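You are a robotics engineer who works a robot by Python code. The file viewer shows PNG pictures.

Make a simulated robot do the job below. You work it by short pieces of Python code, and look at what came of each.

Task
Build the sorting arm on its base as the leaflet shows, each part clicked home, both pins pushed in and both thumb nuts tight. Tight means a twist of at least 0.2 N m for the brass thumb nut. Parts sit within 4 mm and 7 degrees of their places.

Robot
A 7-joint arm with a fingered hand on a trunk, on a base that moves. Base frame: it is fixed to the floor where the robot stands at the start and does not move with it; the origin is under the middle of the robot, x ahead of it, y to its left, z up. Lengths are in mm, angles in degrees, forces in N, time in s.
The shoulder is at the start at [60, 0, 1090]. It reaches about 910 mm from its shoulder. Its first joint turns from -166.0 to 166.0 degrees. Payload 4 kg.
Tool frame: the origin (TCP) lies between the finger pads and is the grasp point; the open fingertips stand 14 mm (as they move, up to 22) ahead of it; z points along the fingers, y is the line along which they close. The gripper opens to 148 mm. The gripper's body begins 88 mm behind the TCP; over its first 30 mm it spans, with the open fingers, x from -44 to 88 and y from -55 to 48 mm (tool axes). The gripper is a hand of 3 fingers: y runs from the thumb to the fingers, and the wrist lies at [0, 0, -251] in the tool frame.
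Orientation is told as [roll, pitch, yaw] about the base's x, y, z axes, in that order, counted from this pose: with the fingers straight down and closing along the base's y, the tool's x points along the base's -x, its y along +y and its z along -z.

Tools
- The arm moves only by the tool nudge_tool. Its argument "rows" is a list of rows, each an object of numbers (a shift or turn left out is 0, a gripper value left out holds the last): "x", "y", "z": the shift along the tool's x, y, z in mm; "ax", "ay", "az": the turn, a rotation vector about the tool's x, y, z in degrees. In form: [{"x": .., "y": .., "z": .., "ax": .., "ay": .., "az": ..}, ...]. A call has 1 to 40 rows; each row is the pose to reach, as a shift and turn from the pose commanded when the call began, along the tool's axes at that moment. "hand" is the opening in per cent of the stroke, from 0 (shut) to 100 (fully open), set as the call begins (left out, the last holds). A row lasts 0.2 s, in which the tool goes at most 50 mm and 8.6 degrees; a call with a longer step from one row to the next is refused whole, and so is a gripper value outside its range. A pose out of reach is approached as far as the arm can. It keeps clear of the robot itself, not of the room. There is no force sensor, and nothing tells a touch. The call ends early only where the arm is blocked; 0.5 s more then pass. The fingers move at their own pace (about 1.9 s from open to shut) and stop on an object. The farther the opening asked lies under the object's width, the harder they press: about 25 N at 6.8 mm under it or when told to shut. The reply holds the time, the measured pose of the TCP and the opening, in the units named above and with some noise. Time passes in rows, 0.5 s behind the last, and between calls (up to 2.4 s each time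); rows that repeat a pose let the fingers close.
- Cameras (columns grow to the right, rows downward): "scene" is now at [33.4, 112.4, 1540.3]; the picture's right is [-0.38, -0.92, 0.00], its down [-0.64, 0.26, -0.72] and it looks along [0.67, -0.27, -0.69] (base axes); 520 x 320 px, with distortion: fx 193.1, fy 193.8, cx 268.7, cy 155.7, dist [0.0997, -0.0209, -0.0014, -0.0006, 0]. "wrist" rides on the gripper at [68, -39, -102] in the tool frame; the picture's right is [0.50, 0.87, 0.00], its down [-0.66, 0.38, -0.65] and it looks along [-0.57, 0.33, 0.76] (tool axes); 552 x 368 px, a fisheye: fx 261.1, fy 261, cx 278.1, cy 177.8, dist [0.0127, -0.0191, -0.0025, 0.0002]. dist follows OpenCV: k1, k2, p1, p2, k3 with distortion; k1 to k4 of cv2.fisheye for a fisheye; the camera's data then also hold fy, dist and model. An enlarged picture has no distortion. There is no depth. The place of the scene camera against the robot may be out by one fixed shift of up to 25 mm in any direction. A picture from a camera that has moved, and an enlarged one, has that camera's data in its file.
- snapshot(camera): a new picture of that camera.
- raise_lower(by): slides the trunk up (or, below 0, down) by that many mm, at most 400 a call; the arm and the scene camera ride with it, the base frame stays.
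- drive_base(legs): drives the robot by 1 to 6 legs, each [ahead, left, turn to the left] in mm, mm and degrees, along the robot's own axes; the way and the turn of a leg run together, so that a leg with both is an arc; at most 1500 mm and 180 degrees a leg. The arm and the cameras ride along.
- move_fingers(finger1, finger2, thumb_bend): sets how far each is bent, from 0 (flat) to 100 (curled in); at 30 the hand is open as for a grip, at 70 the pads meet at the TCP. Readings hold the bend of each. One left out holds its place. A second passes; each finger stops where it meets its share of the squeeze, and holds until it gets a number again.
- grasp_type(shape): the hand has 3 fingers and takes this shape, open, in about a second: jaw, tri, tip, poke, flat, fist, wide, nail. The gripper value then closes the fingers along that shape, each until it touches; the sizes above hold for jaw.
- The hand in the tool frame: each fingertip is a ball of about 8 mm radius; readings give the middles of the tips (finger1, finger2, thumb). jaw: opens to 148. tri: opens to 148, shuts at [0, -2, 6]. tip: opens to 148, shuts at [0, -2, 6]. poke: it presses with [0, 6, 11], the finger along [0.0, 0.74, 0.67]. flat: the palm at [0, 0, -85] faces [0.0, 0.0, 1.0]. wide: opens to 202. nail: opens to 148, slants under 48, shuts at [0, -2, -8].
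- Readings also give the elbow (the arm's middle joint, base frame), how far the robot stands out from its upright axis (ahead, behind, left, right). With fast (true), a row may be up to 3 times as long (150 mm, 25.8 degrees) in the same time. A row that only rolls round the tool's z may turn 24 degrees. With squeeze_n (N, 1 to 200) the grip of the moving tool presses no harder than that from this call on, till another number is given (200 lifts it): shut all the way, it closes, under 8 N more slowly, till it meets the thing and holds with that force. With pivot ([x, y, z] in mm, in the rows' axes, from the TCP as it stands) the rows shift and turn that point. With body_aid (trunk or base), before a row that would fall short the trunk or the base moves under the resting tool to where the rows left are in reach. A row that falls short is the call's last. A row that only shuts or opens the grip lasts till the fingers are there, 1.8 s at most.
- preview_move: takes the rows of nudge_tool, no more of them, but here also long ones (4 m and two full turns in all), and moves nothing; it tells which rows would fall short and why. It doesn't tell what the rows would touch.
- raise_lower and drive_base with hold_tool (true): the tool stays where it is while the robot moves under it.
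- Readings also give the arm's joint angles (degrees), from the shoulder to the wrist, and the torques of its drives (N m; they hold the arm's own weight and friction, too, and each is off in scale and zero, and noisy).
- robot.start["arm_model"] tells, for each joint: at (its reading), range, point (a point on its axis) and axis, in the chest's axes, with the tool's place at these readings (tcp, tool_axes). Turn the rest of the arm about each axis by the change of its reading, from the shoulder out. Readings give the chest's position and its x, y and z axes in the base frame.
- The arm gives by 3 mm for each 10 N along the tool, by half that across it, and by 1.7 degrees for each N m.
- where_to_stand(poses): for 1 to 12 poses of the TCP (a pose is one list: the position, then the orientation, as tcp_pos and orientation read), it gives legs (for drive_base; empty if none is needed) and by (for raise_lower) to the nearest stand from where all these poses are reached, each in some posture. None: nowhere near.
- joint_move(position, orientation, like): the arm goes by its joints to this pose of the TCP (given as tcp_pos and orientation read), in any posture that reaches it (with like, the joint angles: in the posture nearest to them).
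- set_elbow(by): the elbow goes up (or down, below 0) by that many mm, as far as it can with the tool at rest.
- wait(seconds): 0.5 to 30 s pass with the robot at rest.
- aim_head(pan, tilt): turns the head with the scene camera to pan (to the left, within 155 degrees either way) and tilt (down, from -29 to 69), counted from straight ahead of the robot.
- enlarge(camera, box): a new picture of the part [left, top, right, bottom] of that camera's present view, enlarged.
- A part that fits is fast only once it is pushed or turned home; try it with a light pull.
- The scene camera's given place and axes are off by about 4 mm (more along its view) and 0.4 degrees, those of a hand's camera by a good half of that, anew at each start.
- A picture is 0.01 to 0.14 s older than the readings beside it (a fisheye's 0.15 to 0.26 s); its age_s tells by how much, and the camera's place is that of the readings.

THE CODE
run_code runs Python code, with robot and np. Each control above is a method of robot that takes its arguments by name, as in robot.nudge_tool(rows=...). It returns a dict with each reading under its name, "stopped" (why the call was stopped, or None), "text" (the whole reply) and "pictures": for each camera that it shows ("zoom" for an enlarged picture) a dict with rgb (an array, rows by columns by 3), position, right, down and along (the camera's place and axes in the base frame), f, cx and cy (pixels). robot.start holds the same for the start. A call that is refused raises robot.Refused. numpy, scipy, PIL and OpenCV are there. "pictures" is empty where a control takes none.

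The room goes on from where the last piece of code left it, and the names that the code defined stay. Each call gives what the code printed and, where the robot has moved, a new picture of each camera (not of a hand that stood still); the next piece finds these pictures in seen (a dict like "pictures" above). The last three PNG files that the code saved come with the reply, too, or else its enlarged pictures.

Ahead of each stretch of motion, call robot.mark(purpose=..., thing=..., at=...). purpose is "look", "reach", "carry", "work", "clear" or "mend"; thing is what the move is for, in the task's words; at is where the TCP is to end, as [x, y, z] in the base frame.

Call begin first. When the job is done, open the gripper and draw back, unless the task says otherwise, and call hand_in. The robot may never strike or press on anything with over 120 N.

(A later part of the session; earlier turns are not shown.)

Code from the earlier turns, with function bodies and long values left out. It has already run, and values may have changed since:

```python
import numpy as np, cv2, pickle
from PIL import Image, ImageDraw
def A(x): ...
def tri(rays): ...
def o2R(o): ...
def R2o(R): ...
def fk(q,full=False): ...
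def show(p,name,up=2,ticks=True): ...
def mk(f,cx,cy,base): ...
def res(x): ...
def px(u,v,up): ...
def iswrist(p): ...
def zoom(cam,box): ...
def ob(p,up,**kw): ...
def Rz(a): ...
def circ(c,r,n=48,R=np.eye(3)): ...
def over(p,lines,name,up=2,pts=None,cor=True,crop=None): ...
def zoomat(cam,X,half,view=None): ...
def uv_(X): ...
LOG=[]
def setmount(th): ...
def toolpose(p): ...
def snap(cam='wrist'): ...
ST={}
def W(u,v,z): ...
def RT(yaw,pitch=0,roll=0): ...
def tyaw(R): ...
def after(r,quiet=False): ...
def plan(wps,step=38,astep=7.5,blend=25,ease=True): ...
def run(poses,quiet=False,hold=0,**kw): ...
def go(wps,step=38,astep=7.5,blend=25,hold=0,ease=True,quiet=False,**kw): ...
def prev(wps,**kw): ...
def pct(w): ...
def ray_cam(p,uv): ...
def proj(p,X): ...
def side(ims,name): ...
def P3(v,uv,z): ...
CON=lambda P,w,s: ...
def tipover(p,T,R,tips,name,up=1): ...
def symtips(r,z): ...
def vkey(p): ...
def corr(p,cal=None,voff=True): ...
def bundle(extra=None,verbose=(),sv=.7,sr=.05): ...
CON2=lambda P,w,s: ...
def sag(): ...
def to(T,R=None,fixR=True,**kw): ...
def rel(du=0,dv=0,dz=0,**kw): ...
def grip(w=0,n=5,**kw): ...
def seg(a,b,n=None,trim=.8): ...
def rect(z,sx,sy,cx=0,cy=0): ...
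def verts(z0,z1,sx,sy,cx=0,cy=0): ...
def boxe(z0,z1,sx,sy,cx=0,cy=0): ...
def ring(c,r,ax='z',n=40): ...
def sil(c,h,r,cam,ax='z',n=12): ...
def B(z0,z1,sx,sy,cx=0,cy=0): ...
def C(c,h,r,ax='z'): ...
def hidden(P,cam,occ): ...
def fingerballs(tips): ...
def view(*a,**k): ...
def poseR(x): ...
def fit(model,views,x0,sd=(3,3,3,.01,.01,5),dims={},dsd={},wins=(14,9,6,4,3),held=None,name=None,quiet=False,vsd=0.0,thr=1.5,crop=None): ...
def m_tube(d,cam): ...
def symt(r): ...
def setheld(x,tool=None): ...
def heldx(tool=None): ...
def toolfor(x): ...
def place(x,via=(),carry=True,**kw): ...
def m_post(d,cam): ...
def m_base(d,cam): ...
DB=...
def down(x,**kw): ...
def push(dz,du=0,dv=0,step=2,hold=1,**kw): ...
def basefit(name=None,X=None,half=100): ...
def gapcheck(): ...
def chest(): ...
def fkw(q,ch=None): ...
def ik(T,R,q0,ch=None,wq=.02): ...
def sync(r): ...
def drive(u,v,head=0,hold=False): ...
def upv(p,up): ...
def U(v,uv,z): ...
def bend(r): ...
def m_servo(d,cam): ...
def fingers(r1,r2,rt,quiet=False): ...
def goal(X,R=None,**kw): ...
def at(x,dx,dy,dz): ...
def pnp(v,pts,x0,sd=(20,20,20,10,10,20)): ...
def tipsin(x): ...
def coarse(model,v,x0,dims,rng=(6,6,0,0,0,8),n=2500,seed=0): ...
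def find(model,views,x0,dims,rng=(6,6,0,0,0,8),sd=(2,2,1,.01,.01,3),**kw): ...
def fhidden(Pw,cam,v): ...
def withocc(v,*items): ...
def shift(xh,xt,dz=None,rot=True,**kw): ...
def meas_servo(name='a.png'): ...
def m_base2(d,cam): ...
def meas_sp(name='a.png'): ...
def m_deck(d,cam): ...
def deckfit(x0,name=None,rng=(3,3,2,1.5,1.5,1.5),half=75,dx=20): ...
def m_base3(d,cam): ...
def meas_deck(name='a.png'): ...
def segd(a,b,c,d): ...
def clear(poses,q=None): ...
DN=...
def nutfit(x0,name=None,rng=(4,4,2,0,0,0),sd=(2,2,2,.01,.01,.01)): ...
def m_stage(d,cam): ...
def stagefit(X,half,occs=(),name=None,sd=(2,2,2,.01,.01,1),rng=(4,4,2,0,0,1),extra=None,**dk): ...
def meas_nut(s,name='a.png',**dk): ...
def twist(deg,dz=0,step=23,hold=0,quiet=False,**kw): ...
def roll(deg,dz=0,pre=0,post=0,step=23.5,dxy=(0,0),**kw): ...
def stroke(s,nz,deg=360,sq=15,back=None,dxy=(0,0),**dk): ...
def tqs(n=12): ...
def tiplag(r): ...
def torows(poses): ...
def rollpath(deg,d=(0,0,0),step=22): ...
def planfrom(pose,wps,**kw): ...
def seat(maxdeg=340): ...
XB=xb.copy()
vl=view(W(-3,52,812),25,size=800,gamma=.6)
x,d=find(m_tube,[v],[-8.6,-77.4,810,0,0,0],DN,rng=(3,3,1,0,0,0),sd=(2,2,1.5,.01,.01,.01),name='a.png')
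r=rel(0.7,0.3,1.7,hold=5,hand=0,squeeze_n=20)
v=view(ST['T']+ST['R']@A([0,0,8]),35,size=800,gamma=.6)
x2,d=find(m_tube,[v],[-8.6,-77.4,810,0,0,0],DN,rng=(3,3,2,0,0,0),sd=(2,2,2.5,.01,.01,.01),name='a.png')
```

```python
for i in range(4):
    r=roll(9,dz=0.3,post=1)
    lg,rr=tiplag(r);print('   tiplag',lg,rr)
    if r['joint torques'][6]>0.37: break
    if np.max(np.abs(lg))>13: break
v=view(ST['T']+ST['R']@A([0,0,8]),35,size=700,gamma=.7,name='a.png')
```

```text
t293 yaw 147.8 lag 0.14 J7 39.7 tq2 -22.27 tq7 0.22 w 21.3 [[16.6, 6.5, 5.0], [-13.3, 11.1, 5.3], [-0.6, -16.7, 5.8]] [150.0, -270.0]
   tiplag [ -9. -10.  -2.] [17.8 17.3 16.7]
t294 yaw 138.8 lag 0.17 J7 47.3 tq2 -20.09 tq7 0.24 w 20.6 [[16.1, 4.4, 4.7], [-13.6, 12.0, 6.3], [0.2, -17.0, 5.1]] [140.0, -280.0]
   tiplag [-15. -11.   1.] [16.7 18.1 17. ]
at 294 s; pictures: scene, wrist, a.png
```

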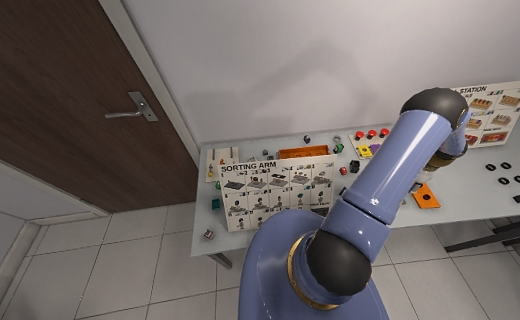

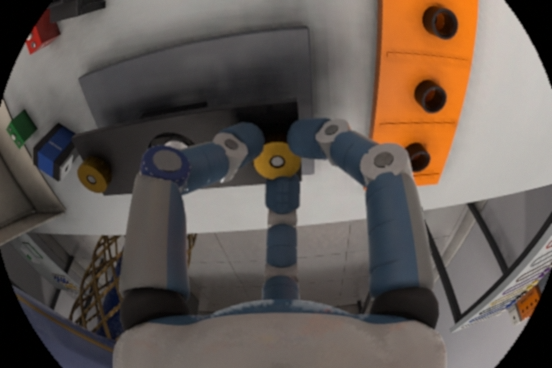

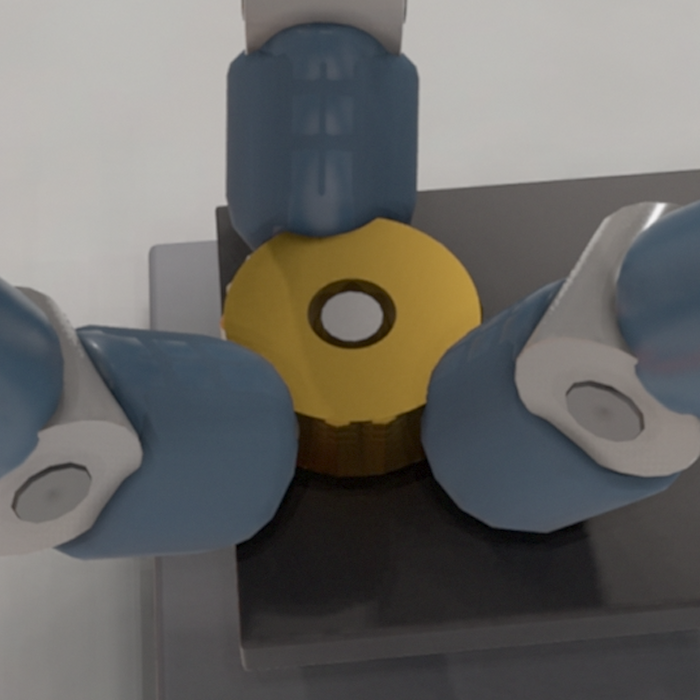

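```python
s=robot.snapshot(camera='wrist');print([k for k in s.keys()]);print(s['text'][:600])
fr=[L['tq'][6] for L in LOG if abs(L['tq'][6])<0.15 and abs(L['R'][2,2])>0.99 and L['clock']>60]
print(len(fr),np.mean(fr),np.std(fr))
Image.fromarray(v['rgb']).resize((200,200)).save('a.png')
```

```text
['stopped', 'text', 'taken', 'pictures']
taken
99 0.03282828282828283 0.03219386992406605
at 294 s; pictures: a.png
```

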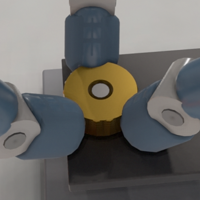

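```python
r=run([(ST['cT']+[0,0,-.3],ST['cR'])]*4,hand=0,squeeze_n=27);print(tiplag(r),r['bend'],r['fingertips'],r['joint torques'])
v=view(ST['T']+ST['R']@A([0,0,8]),35,size=600,gamma=.7,name='a.png')
```

```text
t295 uvz [ -5.91 -78.98 822.98] rpy [ -0.24   0.05 139.24] err [ 2.15 -1.73 -0.96] [ 0.11 -0.2   0.57] w 20.9 q [ 44  60 -26  84  34  44  47] elb [ -55  159 1288] chest z 1151.6
(array([-12.,  -7.,   1.]), array([16.1, 18.3, 17. ])) [67.0, 65.0, 64.0] [[15.3, 4.9, 4.9], [-14.7, 10.9, 5.2], [0.2, -17.0, 5.1]] [0.76, -18.99, -3.01, -3.55, -0.09, 0.04, 0.25]
at 295 s; pictures: scene, wrist, a.png
```

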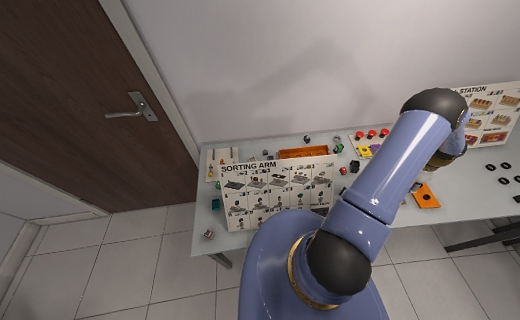

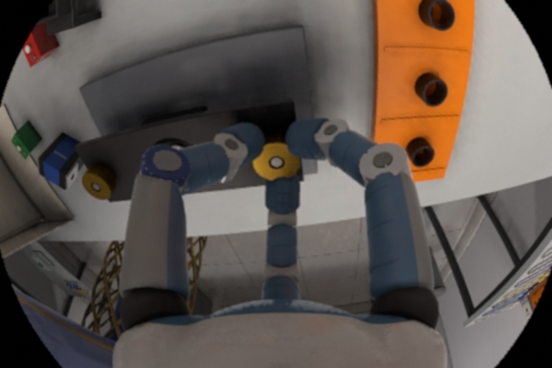

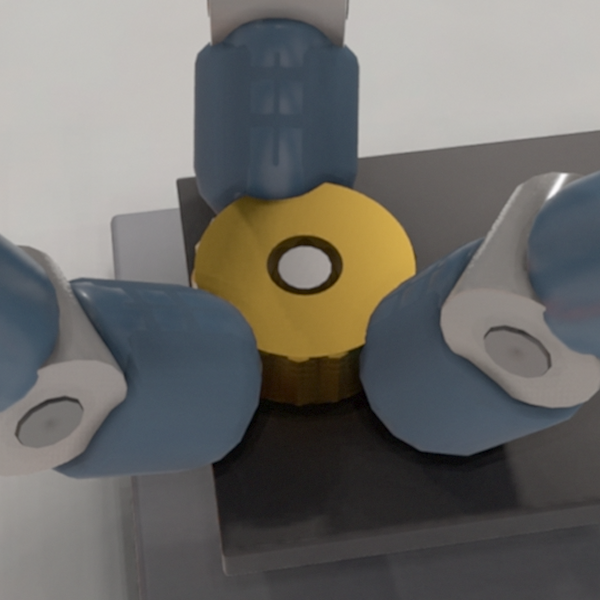

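```python
vb=view(W(-6,-12,790),110,size=1000,gamma=.7)
xb,_=find(m_stage,[vb],XB,dict(DB,nuts=(1,-1)),rng=(8,5,2,0,0,7),sd=(2,2,2,.01,.01,2),name='b.png')
r=roll(4,dz=1.6,post=1);print(tiplag(r))
r=roll(7,dz=0.4,post=0);print(tiplag(r))
vb=view(W(-6,-12,790),110,size=1000,gamma=.7)
xb2,_=find(m_stage,[vb],xb,dict(DB,nuts=(1,-1)),rng=(8,5,2,0,0,7),sd=(2,2,2,.01,.01,2),name='b.png')
v=view(ST['T']+ST['R']@A([0,0,8]),35,size=600,gamma=.7,name='a.png')
```

```text
fit [ -5.25 -13.22 761.69   0.    -0.    -2.02] +- [0.17 0.12 0.26 0.01 0.01 0.12] {} n [134] rms 0.8
t296 yaw 135.0 lag 0.36 J7 50.7 tq2 -16.95 tq7 0.12 w 13.2 [[0.7, 10.8, 0.0], [-7.1, -10.8, -2.3], [0.4, 3.6, -5.0]] [140.0, -280.0]
(array([ 56.,  87., 174.]), array([10.8, 12.9,  3.6]))
t297 yaw 128.0 lag 0.31 J7 57.1 tq2 -13.75 tq7 0.16 w 1.3 [[1.5, 11.3, 4.0], [-4.4, -10.2, -0.9], [-0.1, 4.9, -2.1]] [130.0, -290.0]
(array([  52.,   97., -179.]), array([11.4, 11.1,  4.9]))
fit [-14.64 -13.32 761.84  -0.    -0.    -8.46] +- [0.22 0.18 0.31 0.01 0.01 0.17] {} n [126] rms 0.76
at 297 s; pictures: scene, wrist, b.png, a.png
```

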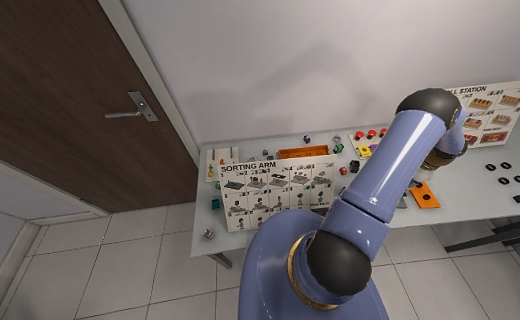

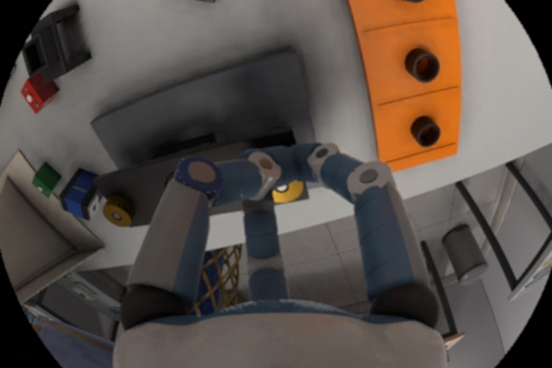

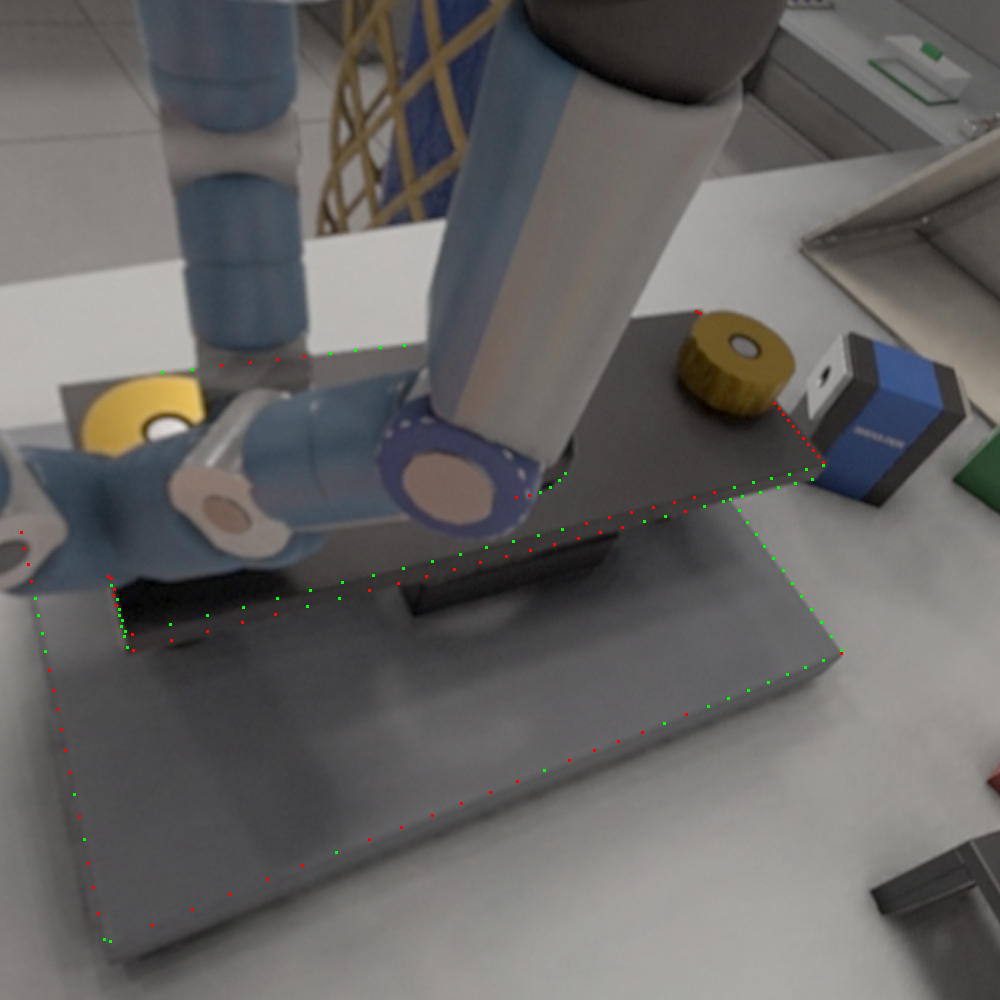

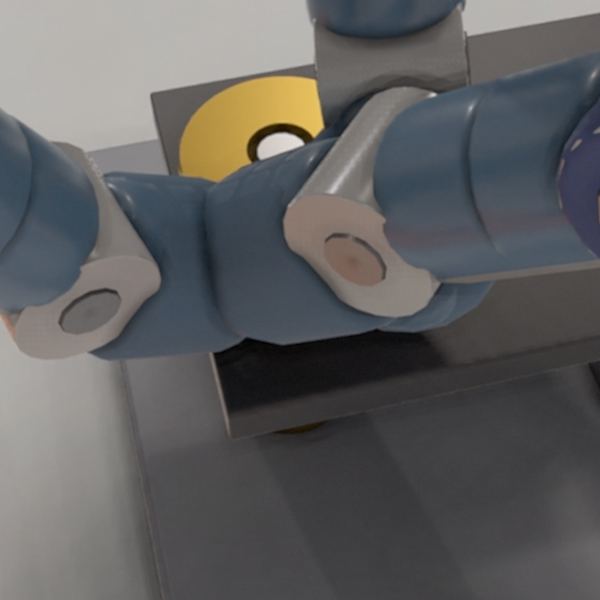

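```python
XB=xb2.copy()
n=at(XB,0,-64.07,48.3);print(n)
robot.mark(purpose='mend',thing='second brass thumb nut',at=[float(x) for x in W(n[0],n[1],836)])
r=rel(0,0,13,step=13,ease=False,hand=pct(12),squeeze_n=15);print(r['fingertips'])
r=go([(W(n[0],n[1],836),RT(150))],hold=2,hand=pct(39));print(tiplag(r))
v=view(W(n[0],n[1],815),35,size=800,gamma=.7)
x,d=find(m_tube,[v],[n[0],n[1],810,0,0,0],DN,rng=(4,4,1,0,0,0),sd=(2,2,1.5,.01,.01,.01),name='a.png')
print(x[:3]-uv_(ST['T']),ST['cT'][2])
```

```text
[-24.07 -76.69 810.14]
t298 uvz [ -7.47 -77.44 835.77] rpy [ -0.02  -0.07 127.72] err [ 0.58 -0.19  0.83] [0.03 0.02 0.05] w 12.2 q [ 42  60 -29  85  36  45  57] elb [ -49  166 1291] chest z 1151.4
[[12.1, 6.7, 6.3], [-12.2, 7.2, 4.5], [0.1, -14.2, 6.2]]
t300 uvz [-22.25 -76.86 833.43] rpy [ -0.19   0.21 150.17] err [ 1.82 -0.17 -2.57] [ 0.06 -0.27  0.17] w 39.6 q [ 46  57 -24  87  31  42  36] elb [ -70  158 1307] chest z 1151.3
(array([-1., -0., -0.]), array([27.7, 28.3, 27.9]))
fit [-24.18 -77.13 808.96   0.    -0.     0.  ] +- [0.23 0.04 0.35 0.01 0.01 0.01] {} n [120] rms 1.02
[ -1.94  -0.27 -24.47] 836.0000000000002
at 300 s; pictures: scene, wrist, a.png
```

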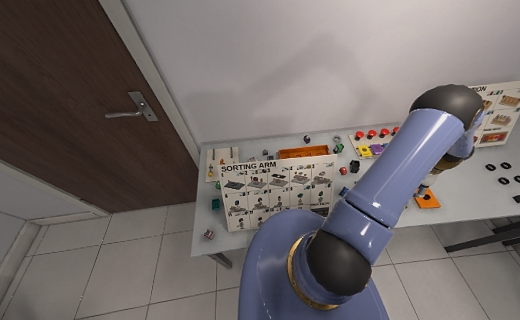

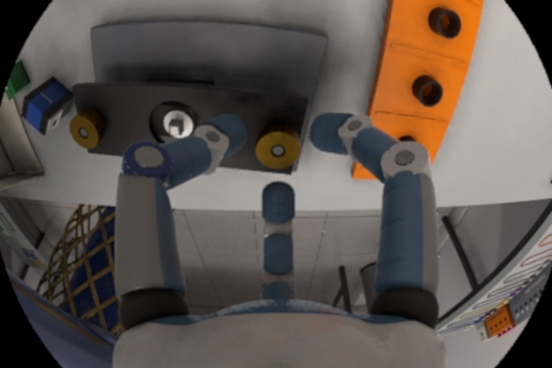

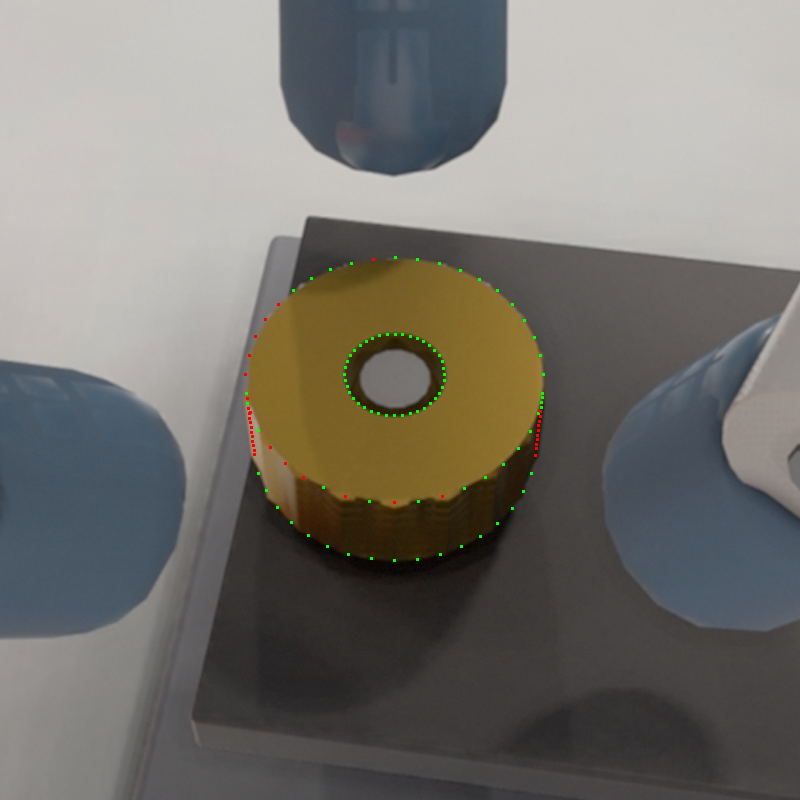

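```python
robot.mark(purpose='work',thing='second brass thumb nut',at=[float(x) for x in W(-24.2,-77,823.5)])
r=rel(-1.0,-0.25,-11.2,step=8,hold=1)
v=view(ST['T']+ST['R']@A([0,0,8]),35,size=800,gamma=.7)
x,d=find(m_tube,[v],[-24.2,-77.1,810,0,0,0],DN,rng=(3,3,1.5,0,0,0),sd=(2,2,1.5,.01,.01,.01),name='a.png')
e=x[:3]-uv_(ST['T']);print(e,ST['cT'][2],ST['r']['joint torques'])
```

```text
t301 uvz [-24.65 -78.09 823.85] rpy [ -0.17   0.28 150.16] err [ 0.42 -1.15 -0.95] [ 0.01 -0.33  0.16] w 39.6 q [ 47  59 -24  87  32  41  36] elb [ -69  152 1297] chest z 1151.3
fit [-24.99 -76.56 810.1   -0.    -0.    -0.  ] +- [0.23 0.04 0.31 0.01 0.01 0.01] {} n [122] rms 0.97
[ -0.34   1.53 -13.75] 824.8000000000002 [-0.16, -19.54, -1.97, -3.74, 0.07, -0.1, 0.02]
at 301 s; pictures: scene, wrist, a.png
```

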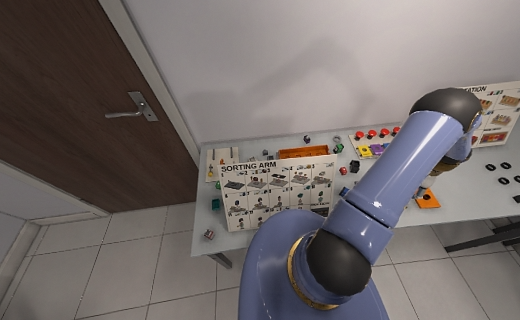

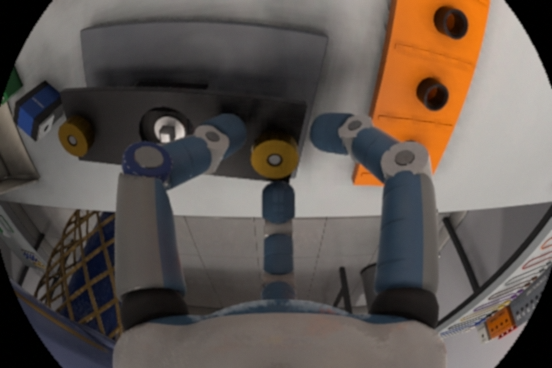

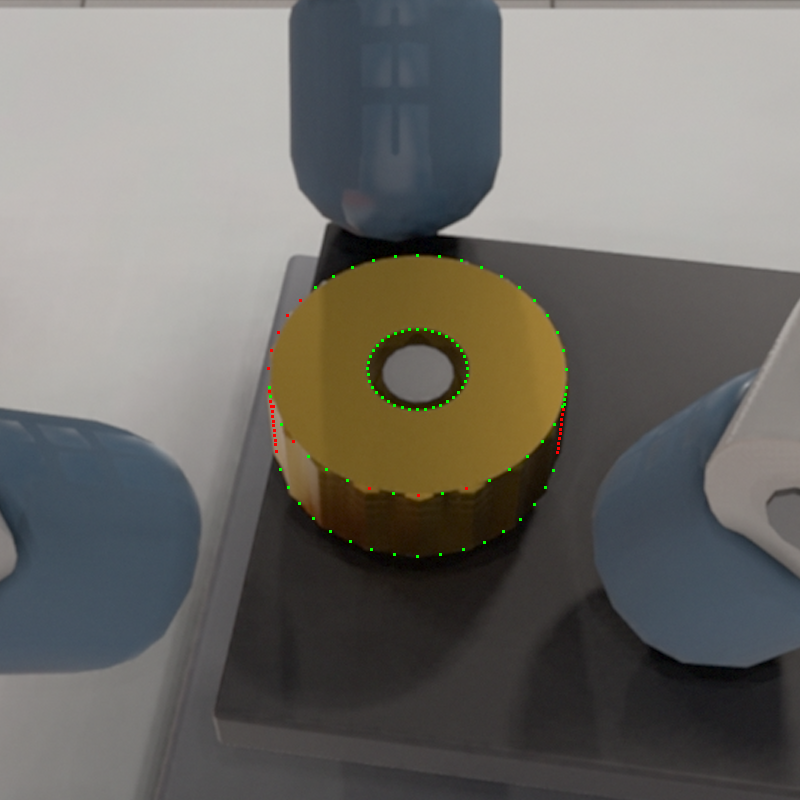

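```python
r=rel(-0.2,1.2,0,hold=4,hand=pct(17),squeeze_n=16);lg,rr=tiplag(r);print(lg,rr,r['fingertips'],r['joint torques'])
if rr.mean()>16.5:
    r=roll(14,dz=1.2,post=0);lg,rr=tiplag(r);print('   ',lg,rr)
    if np.abs(lg).max()<12 and r['joint torques'][6]<0.33:
        r=roll(7,dz=0.3,post=0);lg,rr=tiplag(r);print('   ',lg,rr)
v=view(ST['T']+ST['R']@A([0,0,8]),35,size=800,gamma=.7)
x,d=find(m_tube,[v],[-24.2,-77.1,810,0,0,0],DN,rng=(3,3,1.5,0,0,0),sd=(2,2,1.5,.01,.01,.01),name='a.png')
print(x[:3]-uv_(ST['T']))
```

```text
t303 uvz [-23.89 -75.98 823.17] rpy [ -0.22   0.15 150.14] err [ 1.38 -0.24 -1.63] [ 0.12 -0.24  0.14] w 22.5 q [ 47  58 -23  87  32  41  36] elb [ -70  153 1298] chest z 1151.3
[-1. -2.  0.] [18.6 17.4 18.4] [[16.2, 9.1, 4.8], [-14.8, 9.2, 4.4], [0.0, -18.4, 6.0]] [0.85, -20.24, -3.26, -3.66, -0.19, -0.03, 0.01]
t303 yaw 136.4 lag 0.36 J7 47.0 tq2 -20.14 tq7 0.18 w 22.5 [[17.9, 5.6, 4.6], [-13.4, 10.8, 5.2], [0.0, -18.4, 6.0]] [140.0, -280.0]
    [-13.  -9.   0.] [18.8 17.2 18.4]
fit [-24.1  -76.98 809.88   0.    -0.     0.  ] +- [0.29 0.09 0.41 0.01 0.01 0.01] {} n [71] rms 0.68
[  0.32  -0.86 -13.62]
at 303 s; pictures: scene, wrist, a.png
```

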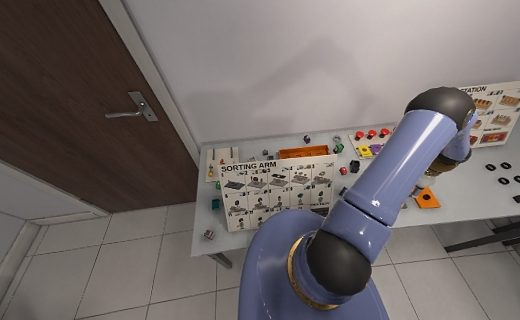

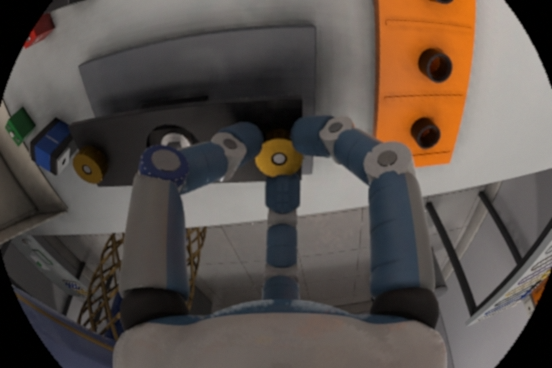

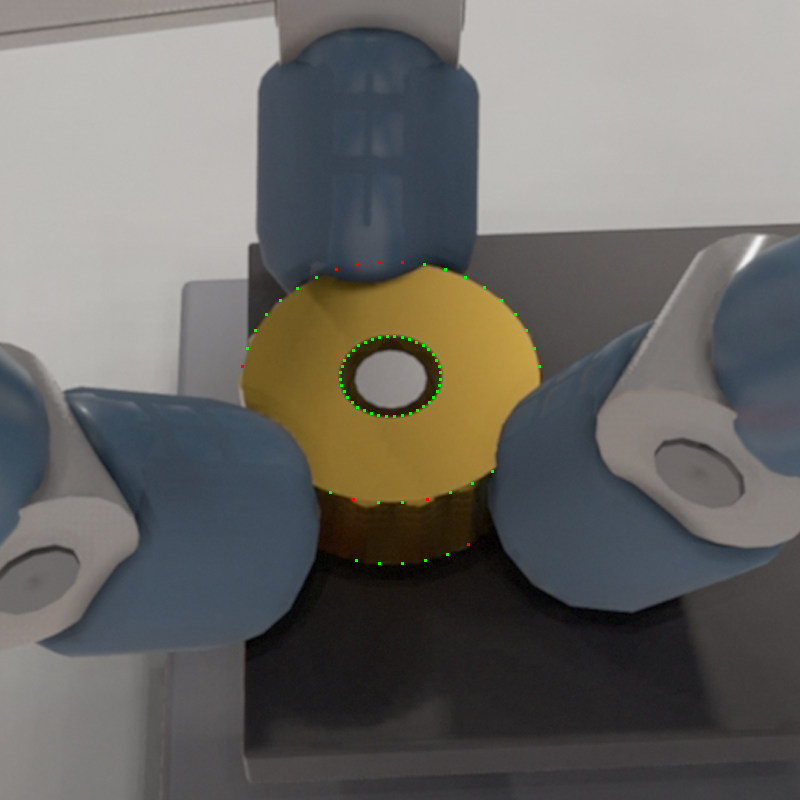

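```python
r=rel(0,0,-2.2,step=2.2,ease=False);print(tiplag(r),r['fingertips'],r['joint torques'])
lg,rr=tiplag(r)
if rr.min()>16:
    r=roll(6,dz=0.5,post=0);lg,rr=tiplag(r);print('   ',lg,rr,r['joint torques'])
v=view(ST['T']+ST['R']@A([0,0,8]),35,size=800,gamma=.7)
x,d=find(m_tube,[v],[-24.2,-77.1,810,0,0,0],DN,rng=(3,3,1.5,0,0,0),sd=(2,2,1.5,.01,.01,.01),name='a.png')
print(x[:3]-uv_(ST['T']))
```

```text
t304 uvz [-24.36 -75.87 822.48] rpy [ -0.28   0.29 136.6 ] err [ 0.91 -0.13  1.08] [ 0.  -0.4  0.6] w 22.5 q [ 45  59 -26  87  35  42  47] elb [ -60  157 1298] chest z 1151.4
(array([ -9., -10.,   0.]), array([19.1, 18.7, 18.4])) [[17.9, 6.7, 4.9], [-14.3, 12.1, 4.8], [0.0, -18.4, 6.0]] [0.7, -18.21, -2.94, -3.51, -0.04, -0.29, 0.19]
t305 yaw 130.2 lag 0.24 J7 52.1 tq2 -16.77 tq7 0.2 w 22.8 [[17.9, 6.7, 4.9], [-16.6, 4.9, 4.6], [0.4, -16.9, 5.7]] [130.0, -290.0]
    [-9. 14.  1.] [19.1 17.3 16.9] [1.22, -16.77, -3.77, -1.66, -0.42, -0.01, 0.2]
fit [-24.1  -77.11 810.4    0.    -0.    -0.  ] +- [0.28 0.11 0.39 0.01 0.01 0.01] {} n [69] rms 0.65
[ -1.04  -0.46 -12.8 ]
at 305 s; pictures: scene, wrist, a.png
```

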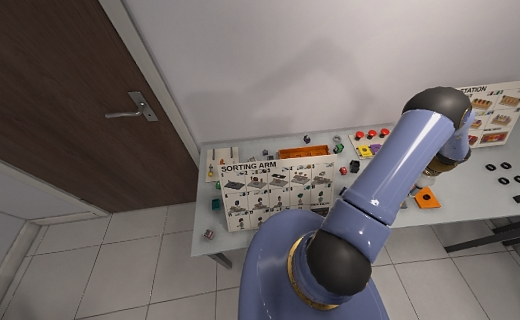

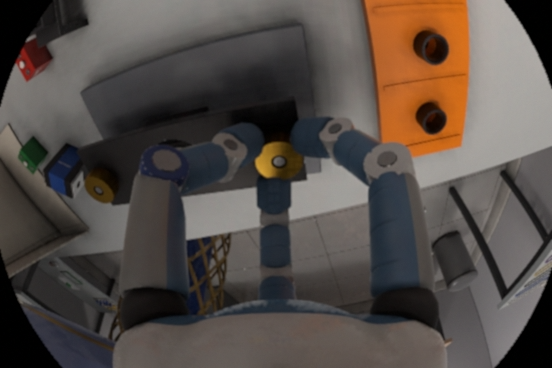

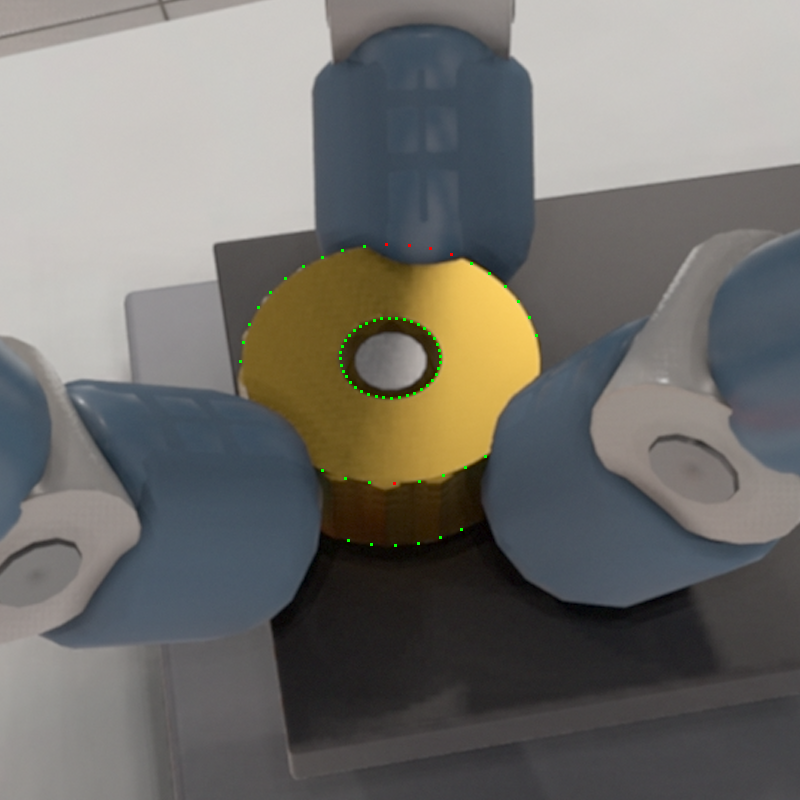

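```python
for i in range(2):
    r=after(robot.wait(seconds=0.6),True);print(r['clock'],tiplag(r),r['grip_width'],r['fingertips'],r['joint torques'],ST['er'])
v=view(ST['T']+ST['R']@A([0,0,8]),35,size=700,gamma=.7,name='a.png')
```

```text
305.3 (array([6., 9., 1.]), array([18.9, 17.9, 16.9])) 23.5 [[15.3, 11.1, 4.8], [-16.7, 6.4, 5.6], [0.4, -16.9, 5.7]] [1.43, -17.91, -3.75, -2.85, -0.25, -0.2, 0.15] [-0.03 -0.33  0.19]
305.9 (array([9., 9., 1.]), array([18.8, 16.6, 16.9])) 23.4 [[14.6, 11.9, 5.2], [-15.5, 5.9, 3.8], [0.4, -16.9, 5.7]] [1.22, -17.7, -3.9, -2.93, -0.32, -0.16, 0.14] [-0.   -0.53  0.07]
at 306 s; pictures: scene, wrist, a.png
```

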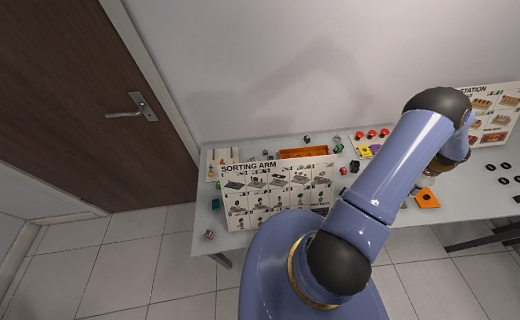

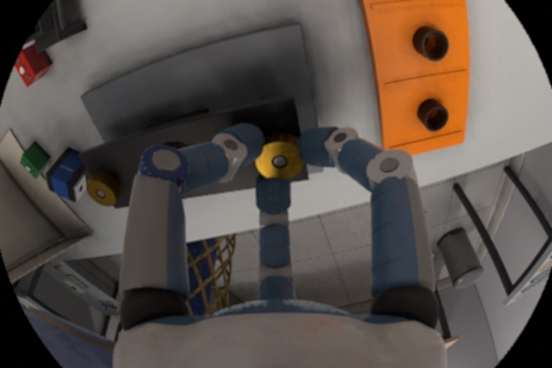

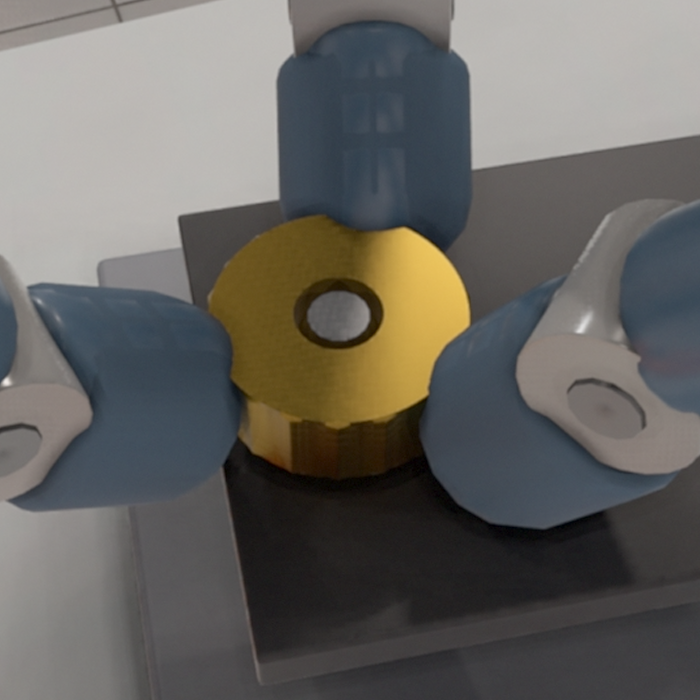

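```python
def show(r): 
    lg,rr=tiplag(r);print('      t',r['clock'],'lag',lg,rr,'tq7',r['joint torques'][6],'tq2',r['joint torques'][1]);return lg,rr
r=roll(12,dz=0,post=1,hand=0,squeeze_n=23);lg,rr=show(r)
best=[r['joint torques'][6]]
for i in range(6):
    if rr.min()<15.3 or np.abs(lg).max()>17: break
    if best[-1]>0.36: break
    if min(lg[:2])>-7: r=roll(5,post=0)
    else: r=after(robot.wait(seconds=0.5),True)
    lg,rr=show(r);best.append(r['joint torques'][6])
v=view(ST['T']+ST['R']@A([0,0,8]),35,size=700,gamma=.7,name='a.png')
```

```text
t306 yaw 118.2 lag 0.24 J7 62.5 tq2 -18.49 tq7 0.14 w 23.4 [[17.3, 9.1, 4.9], [-12.8, 8.9, 3.5], [0.4, -16.9, 5.7]] [120.0, -300.0]
      t 306.5 lag [-2. -5.  1.] [19.5 15.6 16.9] tq7 0.14 tq2 -18.49
t307 yaw 113.1 lag 0.14 J7 66.8 tq2 -18.56 tq7 0.27 w 23.4 [[18.1, 7.6, 4.8], [-12.6, 9.9, 4.2], [0.4, -16.9, 5.7]] [120.0, -300.0]
      t 307.0 lag [-7. -8.  1.] [19.6 16.  16.9] tq7 0.27 tq2 -18.56
      t 307.5 lag [-6. -8.  1.] [19.  16.  16.9] tq7 0.23 tq2 -18.75
      t 308.0 lag [-6. -8.  1.] [19.  16.  16.9] tq7 0.25 tq2 -18.47
      t 308.5 lag [-6. -5.  1.] [19.  16.2 16.9] tq7 0.31 tq2 -18.52
t309 yaw 108.3 lag 0.33 J7 70.9 tq2 -18.16 tq7 0.36 w 23.6 [[18.0, 7.4, 4.8], [-14.3, 9.2, 4.8], [0.4, -16.9, 5.7]] [110.0, -310.0]
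      t 309.2 lag [-8. -3.  1.] [19.5 17.  16.9] tq7 0.36 tq2 -18.16
      t 309.8 lag [-7. 14. -0.] [18.9 17.4 15.9] tq7 0.33 tq2 -18.12
at 310 s; pictures: scene, wrist, a.png
```

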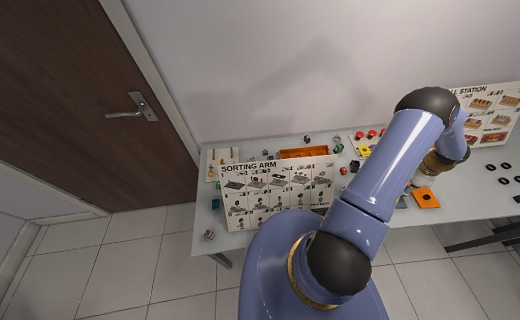

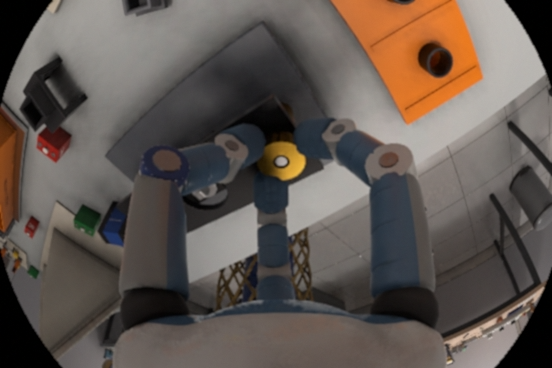

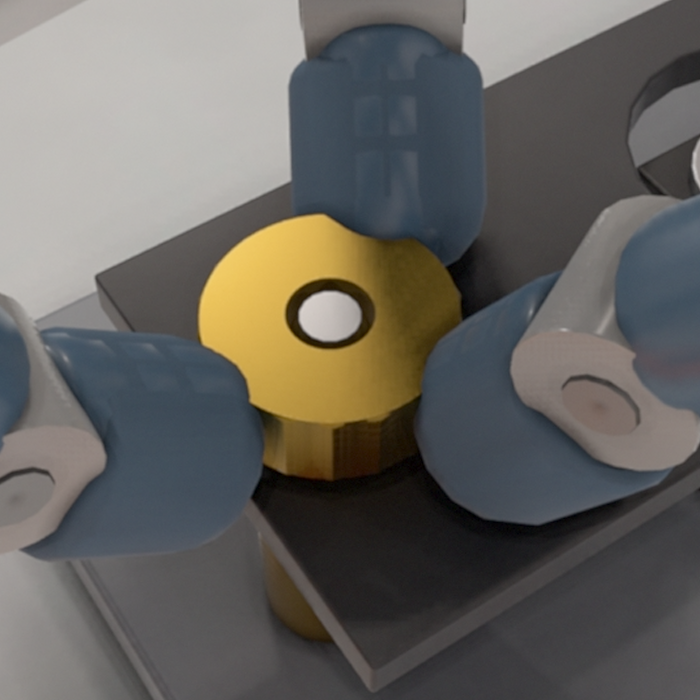

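```python
robot.mark(purpose='clear',thing='second brass thumb nut',at=[float(x) for x in ST['T']+[0,0,45]])
ps=[(ST['cT']+[0,0,0.5],ST['cR']),(ST['cT']+[0,0,2],ST['cR'])]
ps+=planfrom(ps[-1],[(ST['cT']+[0,0,48],ST['cR'])],step=25)
r=run(ps,hold=1,hand=pct(46));print(tiplag(r))
vb=view(W(-15,-12,790),110,size=1000,gamma=.7)
XB,_=find(m_stage,[vb],XB,dict(DB,nuts=(1,-1)),rng=(6,5,2,0,0,5),sd=(2,2,2,.01,.01,2),name='b.png')
s=view(W(320,58,755),45,cam='scene',size=700,gamma=.8,n=3)
v=view(W(320,58,755),45,size=700,gamma=.8,n=3)
side([s,v],'a.png')
```

```text
t313 uvz [-24.71 -76.79 868.54] rpy [ -0.19  -0.06 107.93] err [ 0.56 -1.05 -0.36] [ 0.11 -0.16 -0.07] w 46.2 q [ 40  56 -35  88  40  48  73] elb [ -52  179 1314] chest z 1151.3
(array([-1.,  1., -1.]), array([30.3, 31.3, 30.8]))
fit [-14.68 -13.2  762.91  -0.    -0.    -8.25] +- [0.18 0.13 0.41 0.01 0.01 0.1 ] {} n [181] rms 0.7
at 313 s; pictures: scene, wrist, b.png, a.png
```

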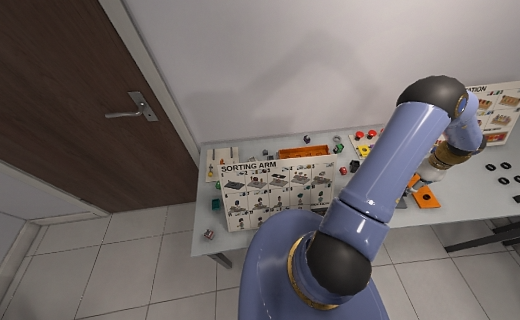

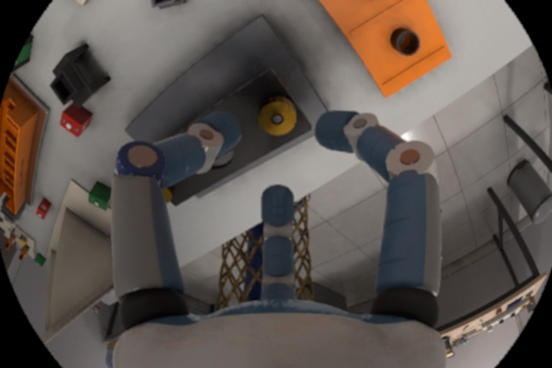

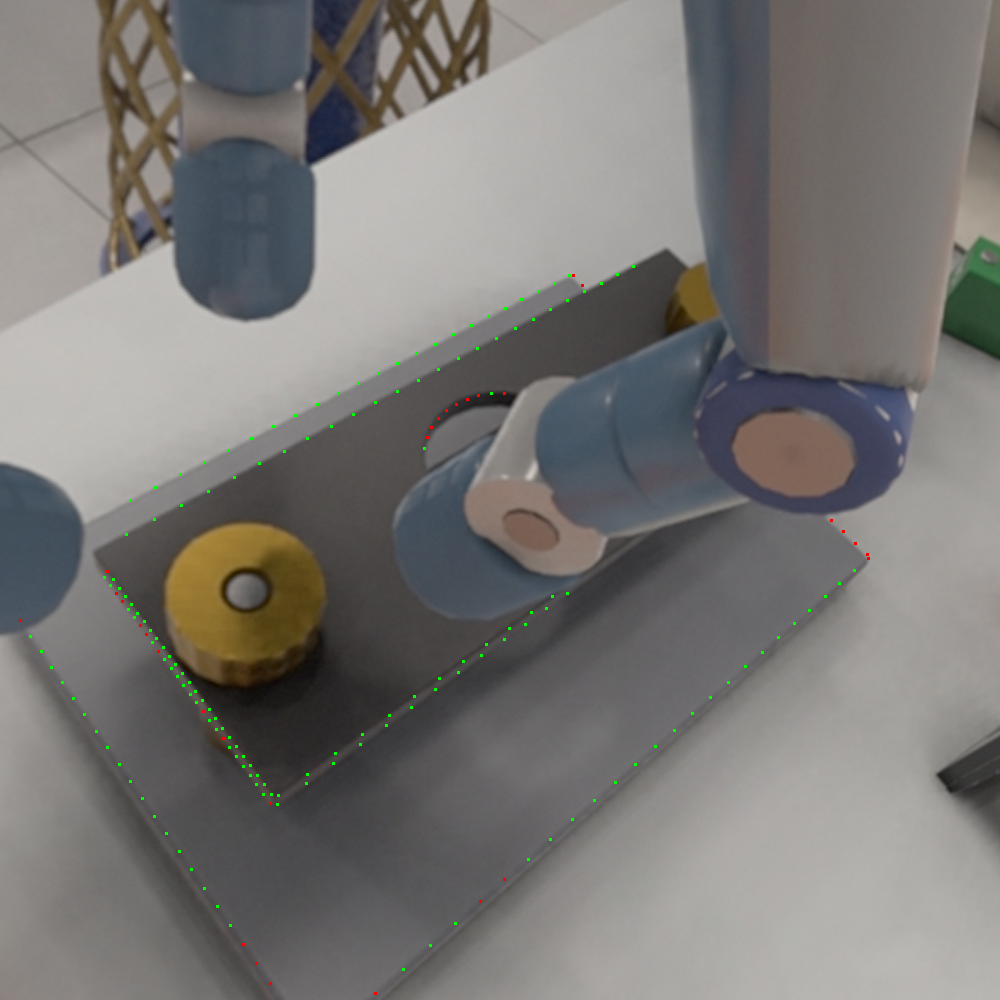

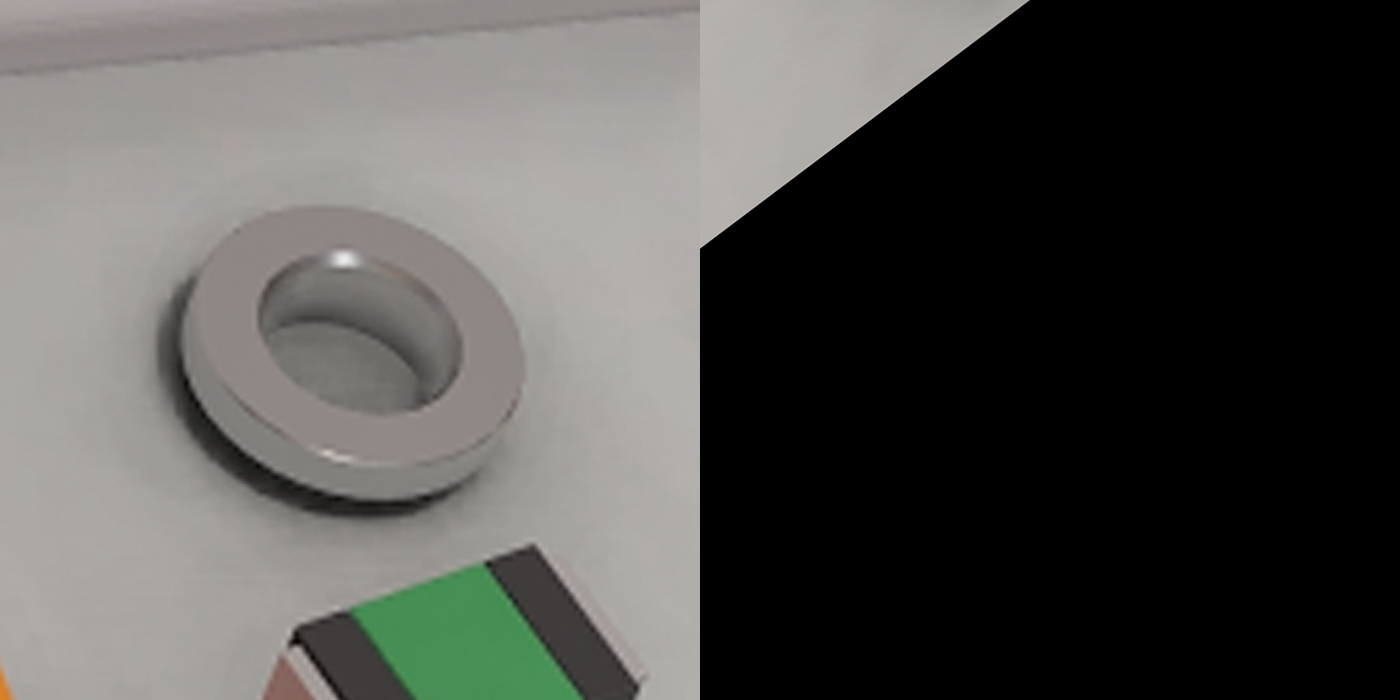

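```python
def leaf(s0,s1,t0,t1,sc=6,n=2):
    # s: along v from 662 (left) to 231 (right); t: 0 top .. 1 bottom
    P=lambda s,t: W(60-150*t,662-431*s,1011-261*t)
    w=int(431*(s1-s0)*sc);h=int(301*(t1-t0)*sc)
    c=P((s0+s1)/2,(t0+t1)/2);v=view(c,max(w,h)/sc*0.75,cam='scene',size=1200,n=n)
    S,T=np.meshgrid(np.linspace(s0,s1,w),np.linspace(t0,t1,h))
    X=P(0,0)+S[...,None]*(P(1,0)-P(0,0))+T[...,None]*(P(0,1)-P(0,0))
    uv=proj(corr(v),X.reshape(-1,3)).reshape(h,w,2).astype(np.float32)
    return Image.fromarray(cv2.remap(v['rgb'],uv[...,0],uv[...,1],cv2.INTER_CUBIC))
side([leaf(0,1,0,1,3.4)],'a.png')
side([leaf(.56,.8,.1,.43,7),leaf(.77,1.0,.1,.43,7)],'b.png')
```

```text
at 313 s; pictures: a.png, b.png
```

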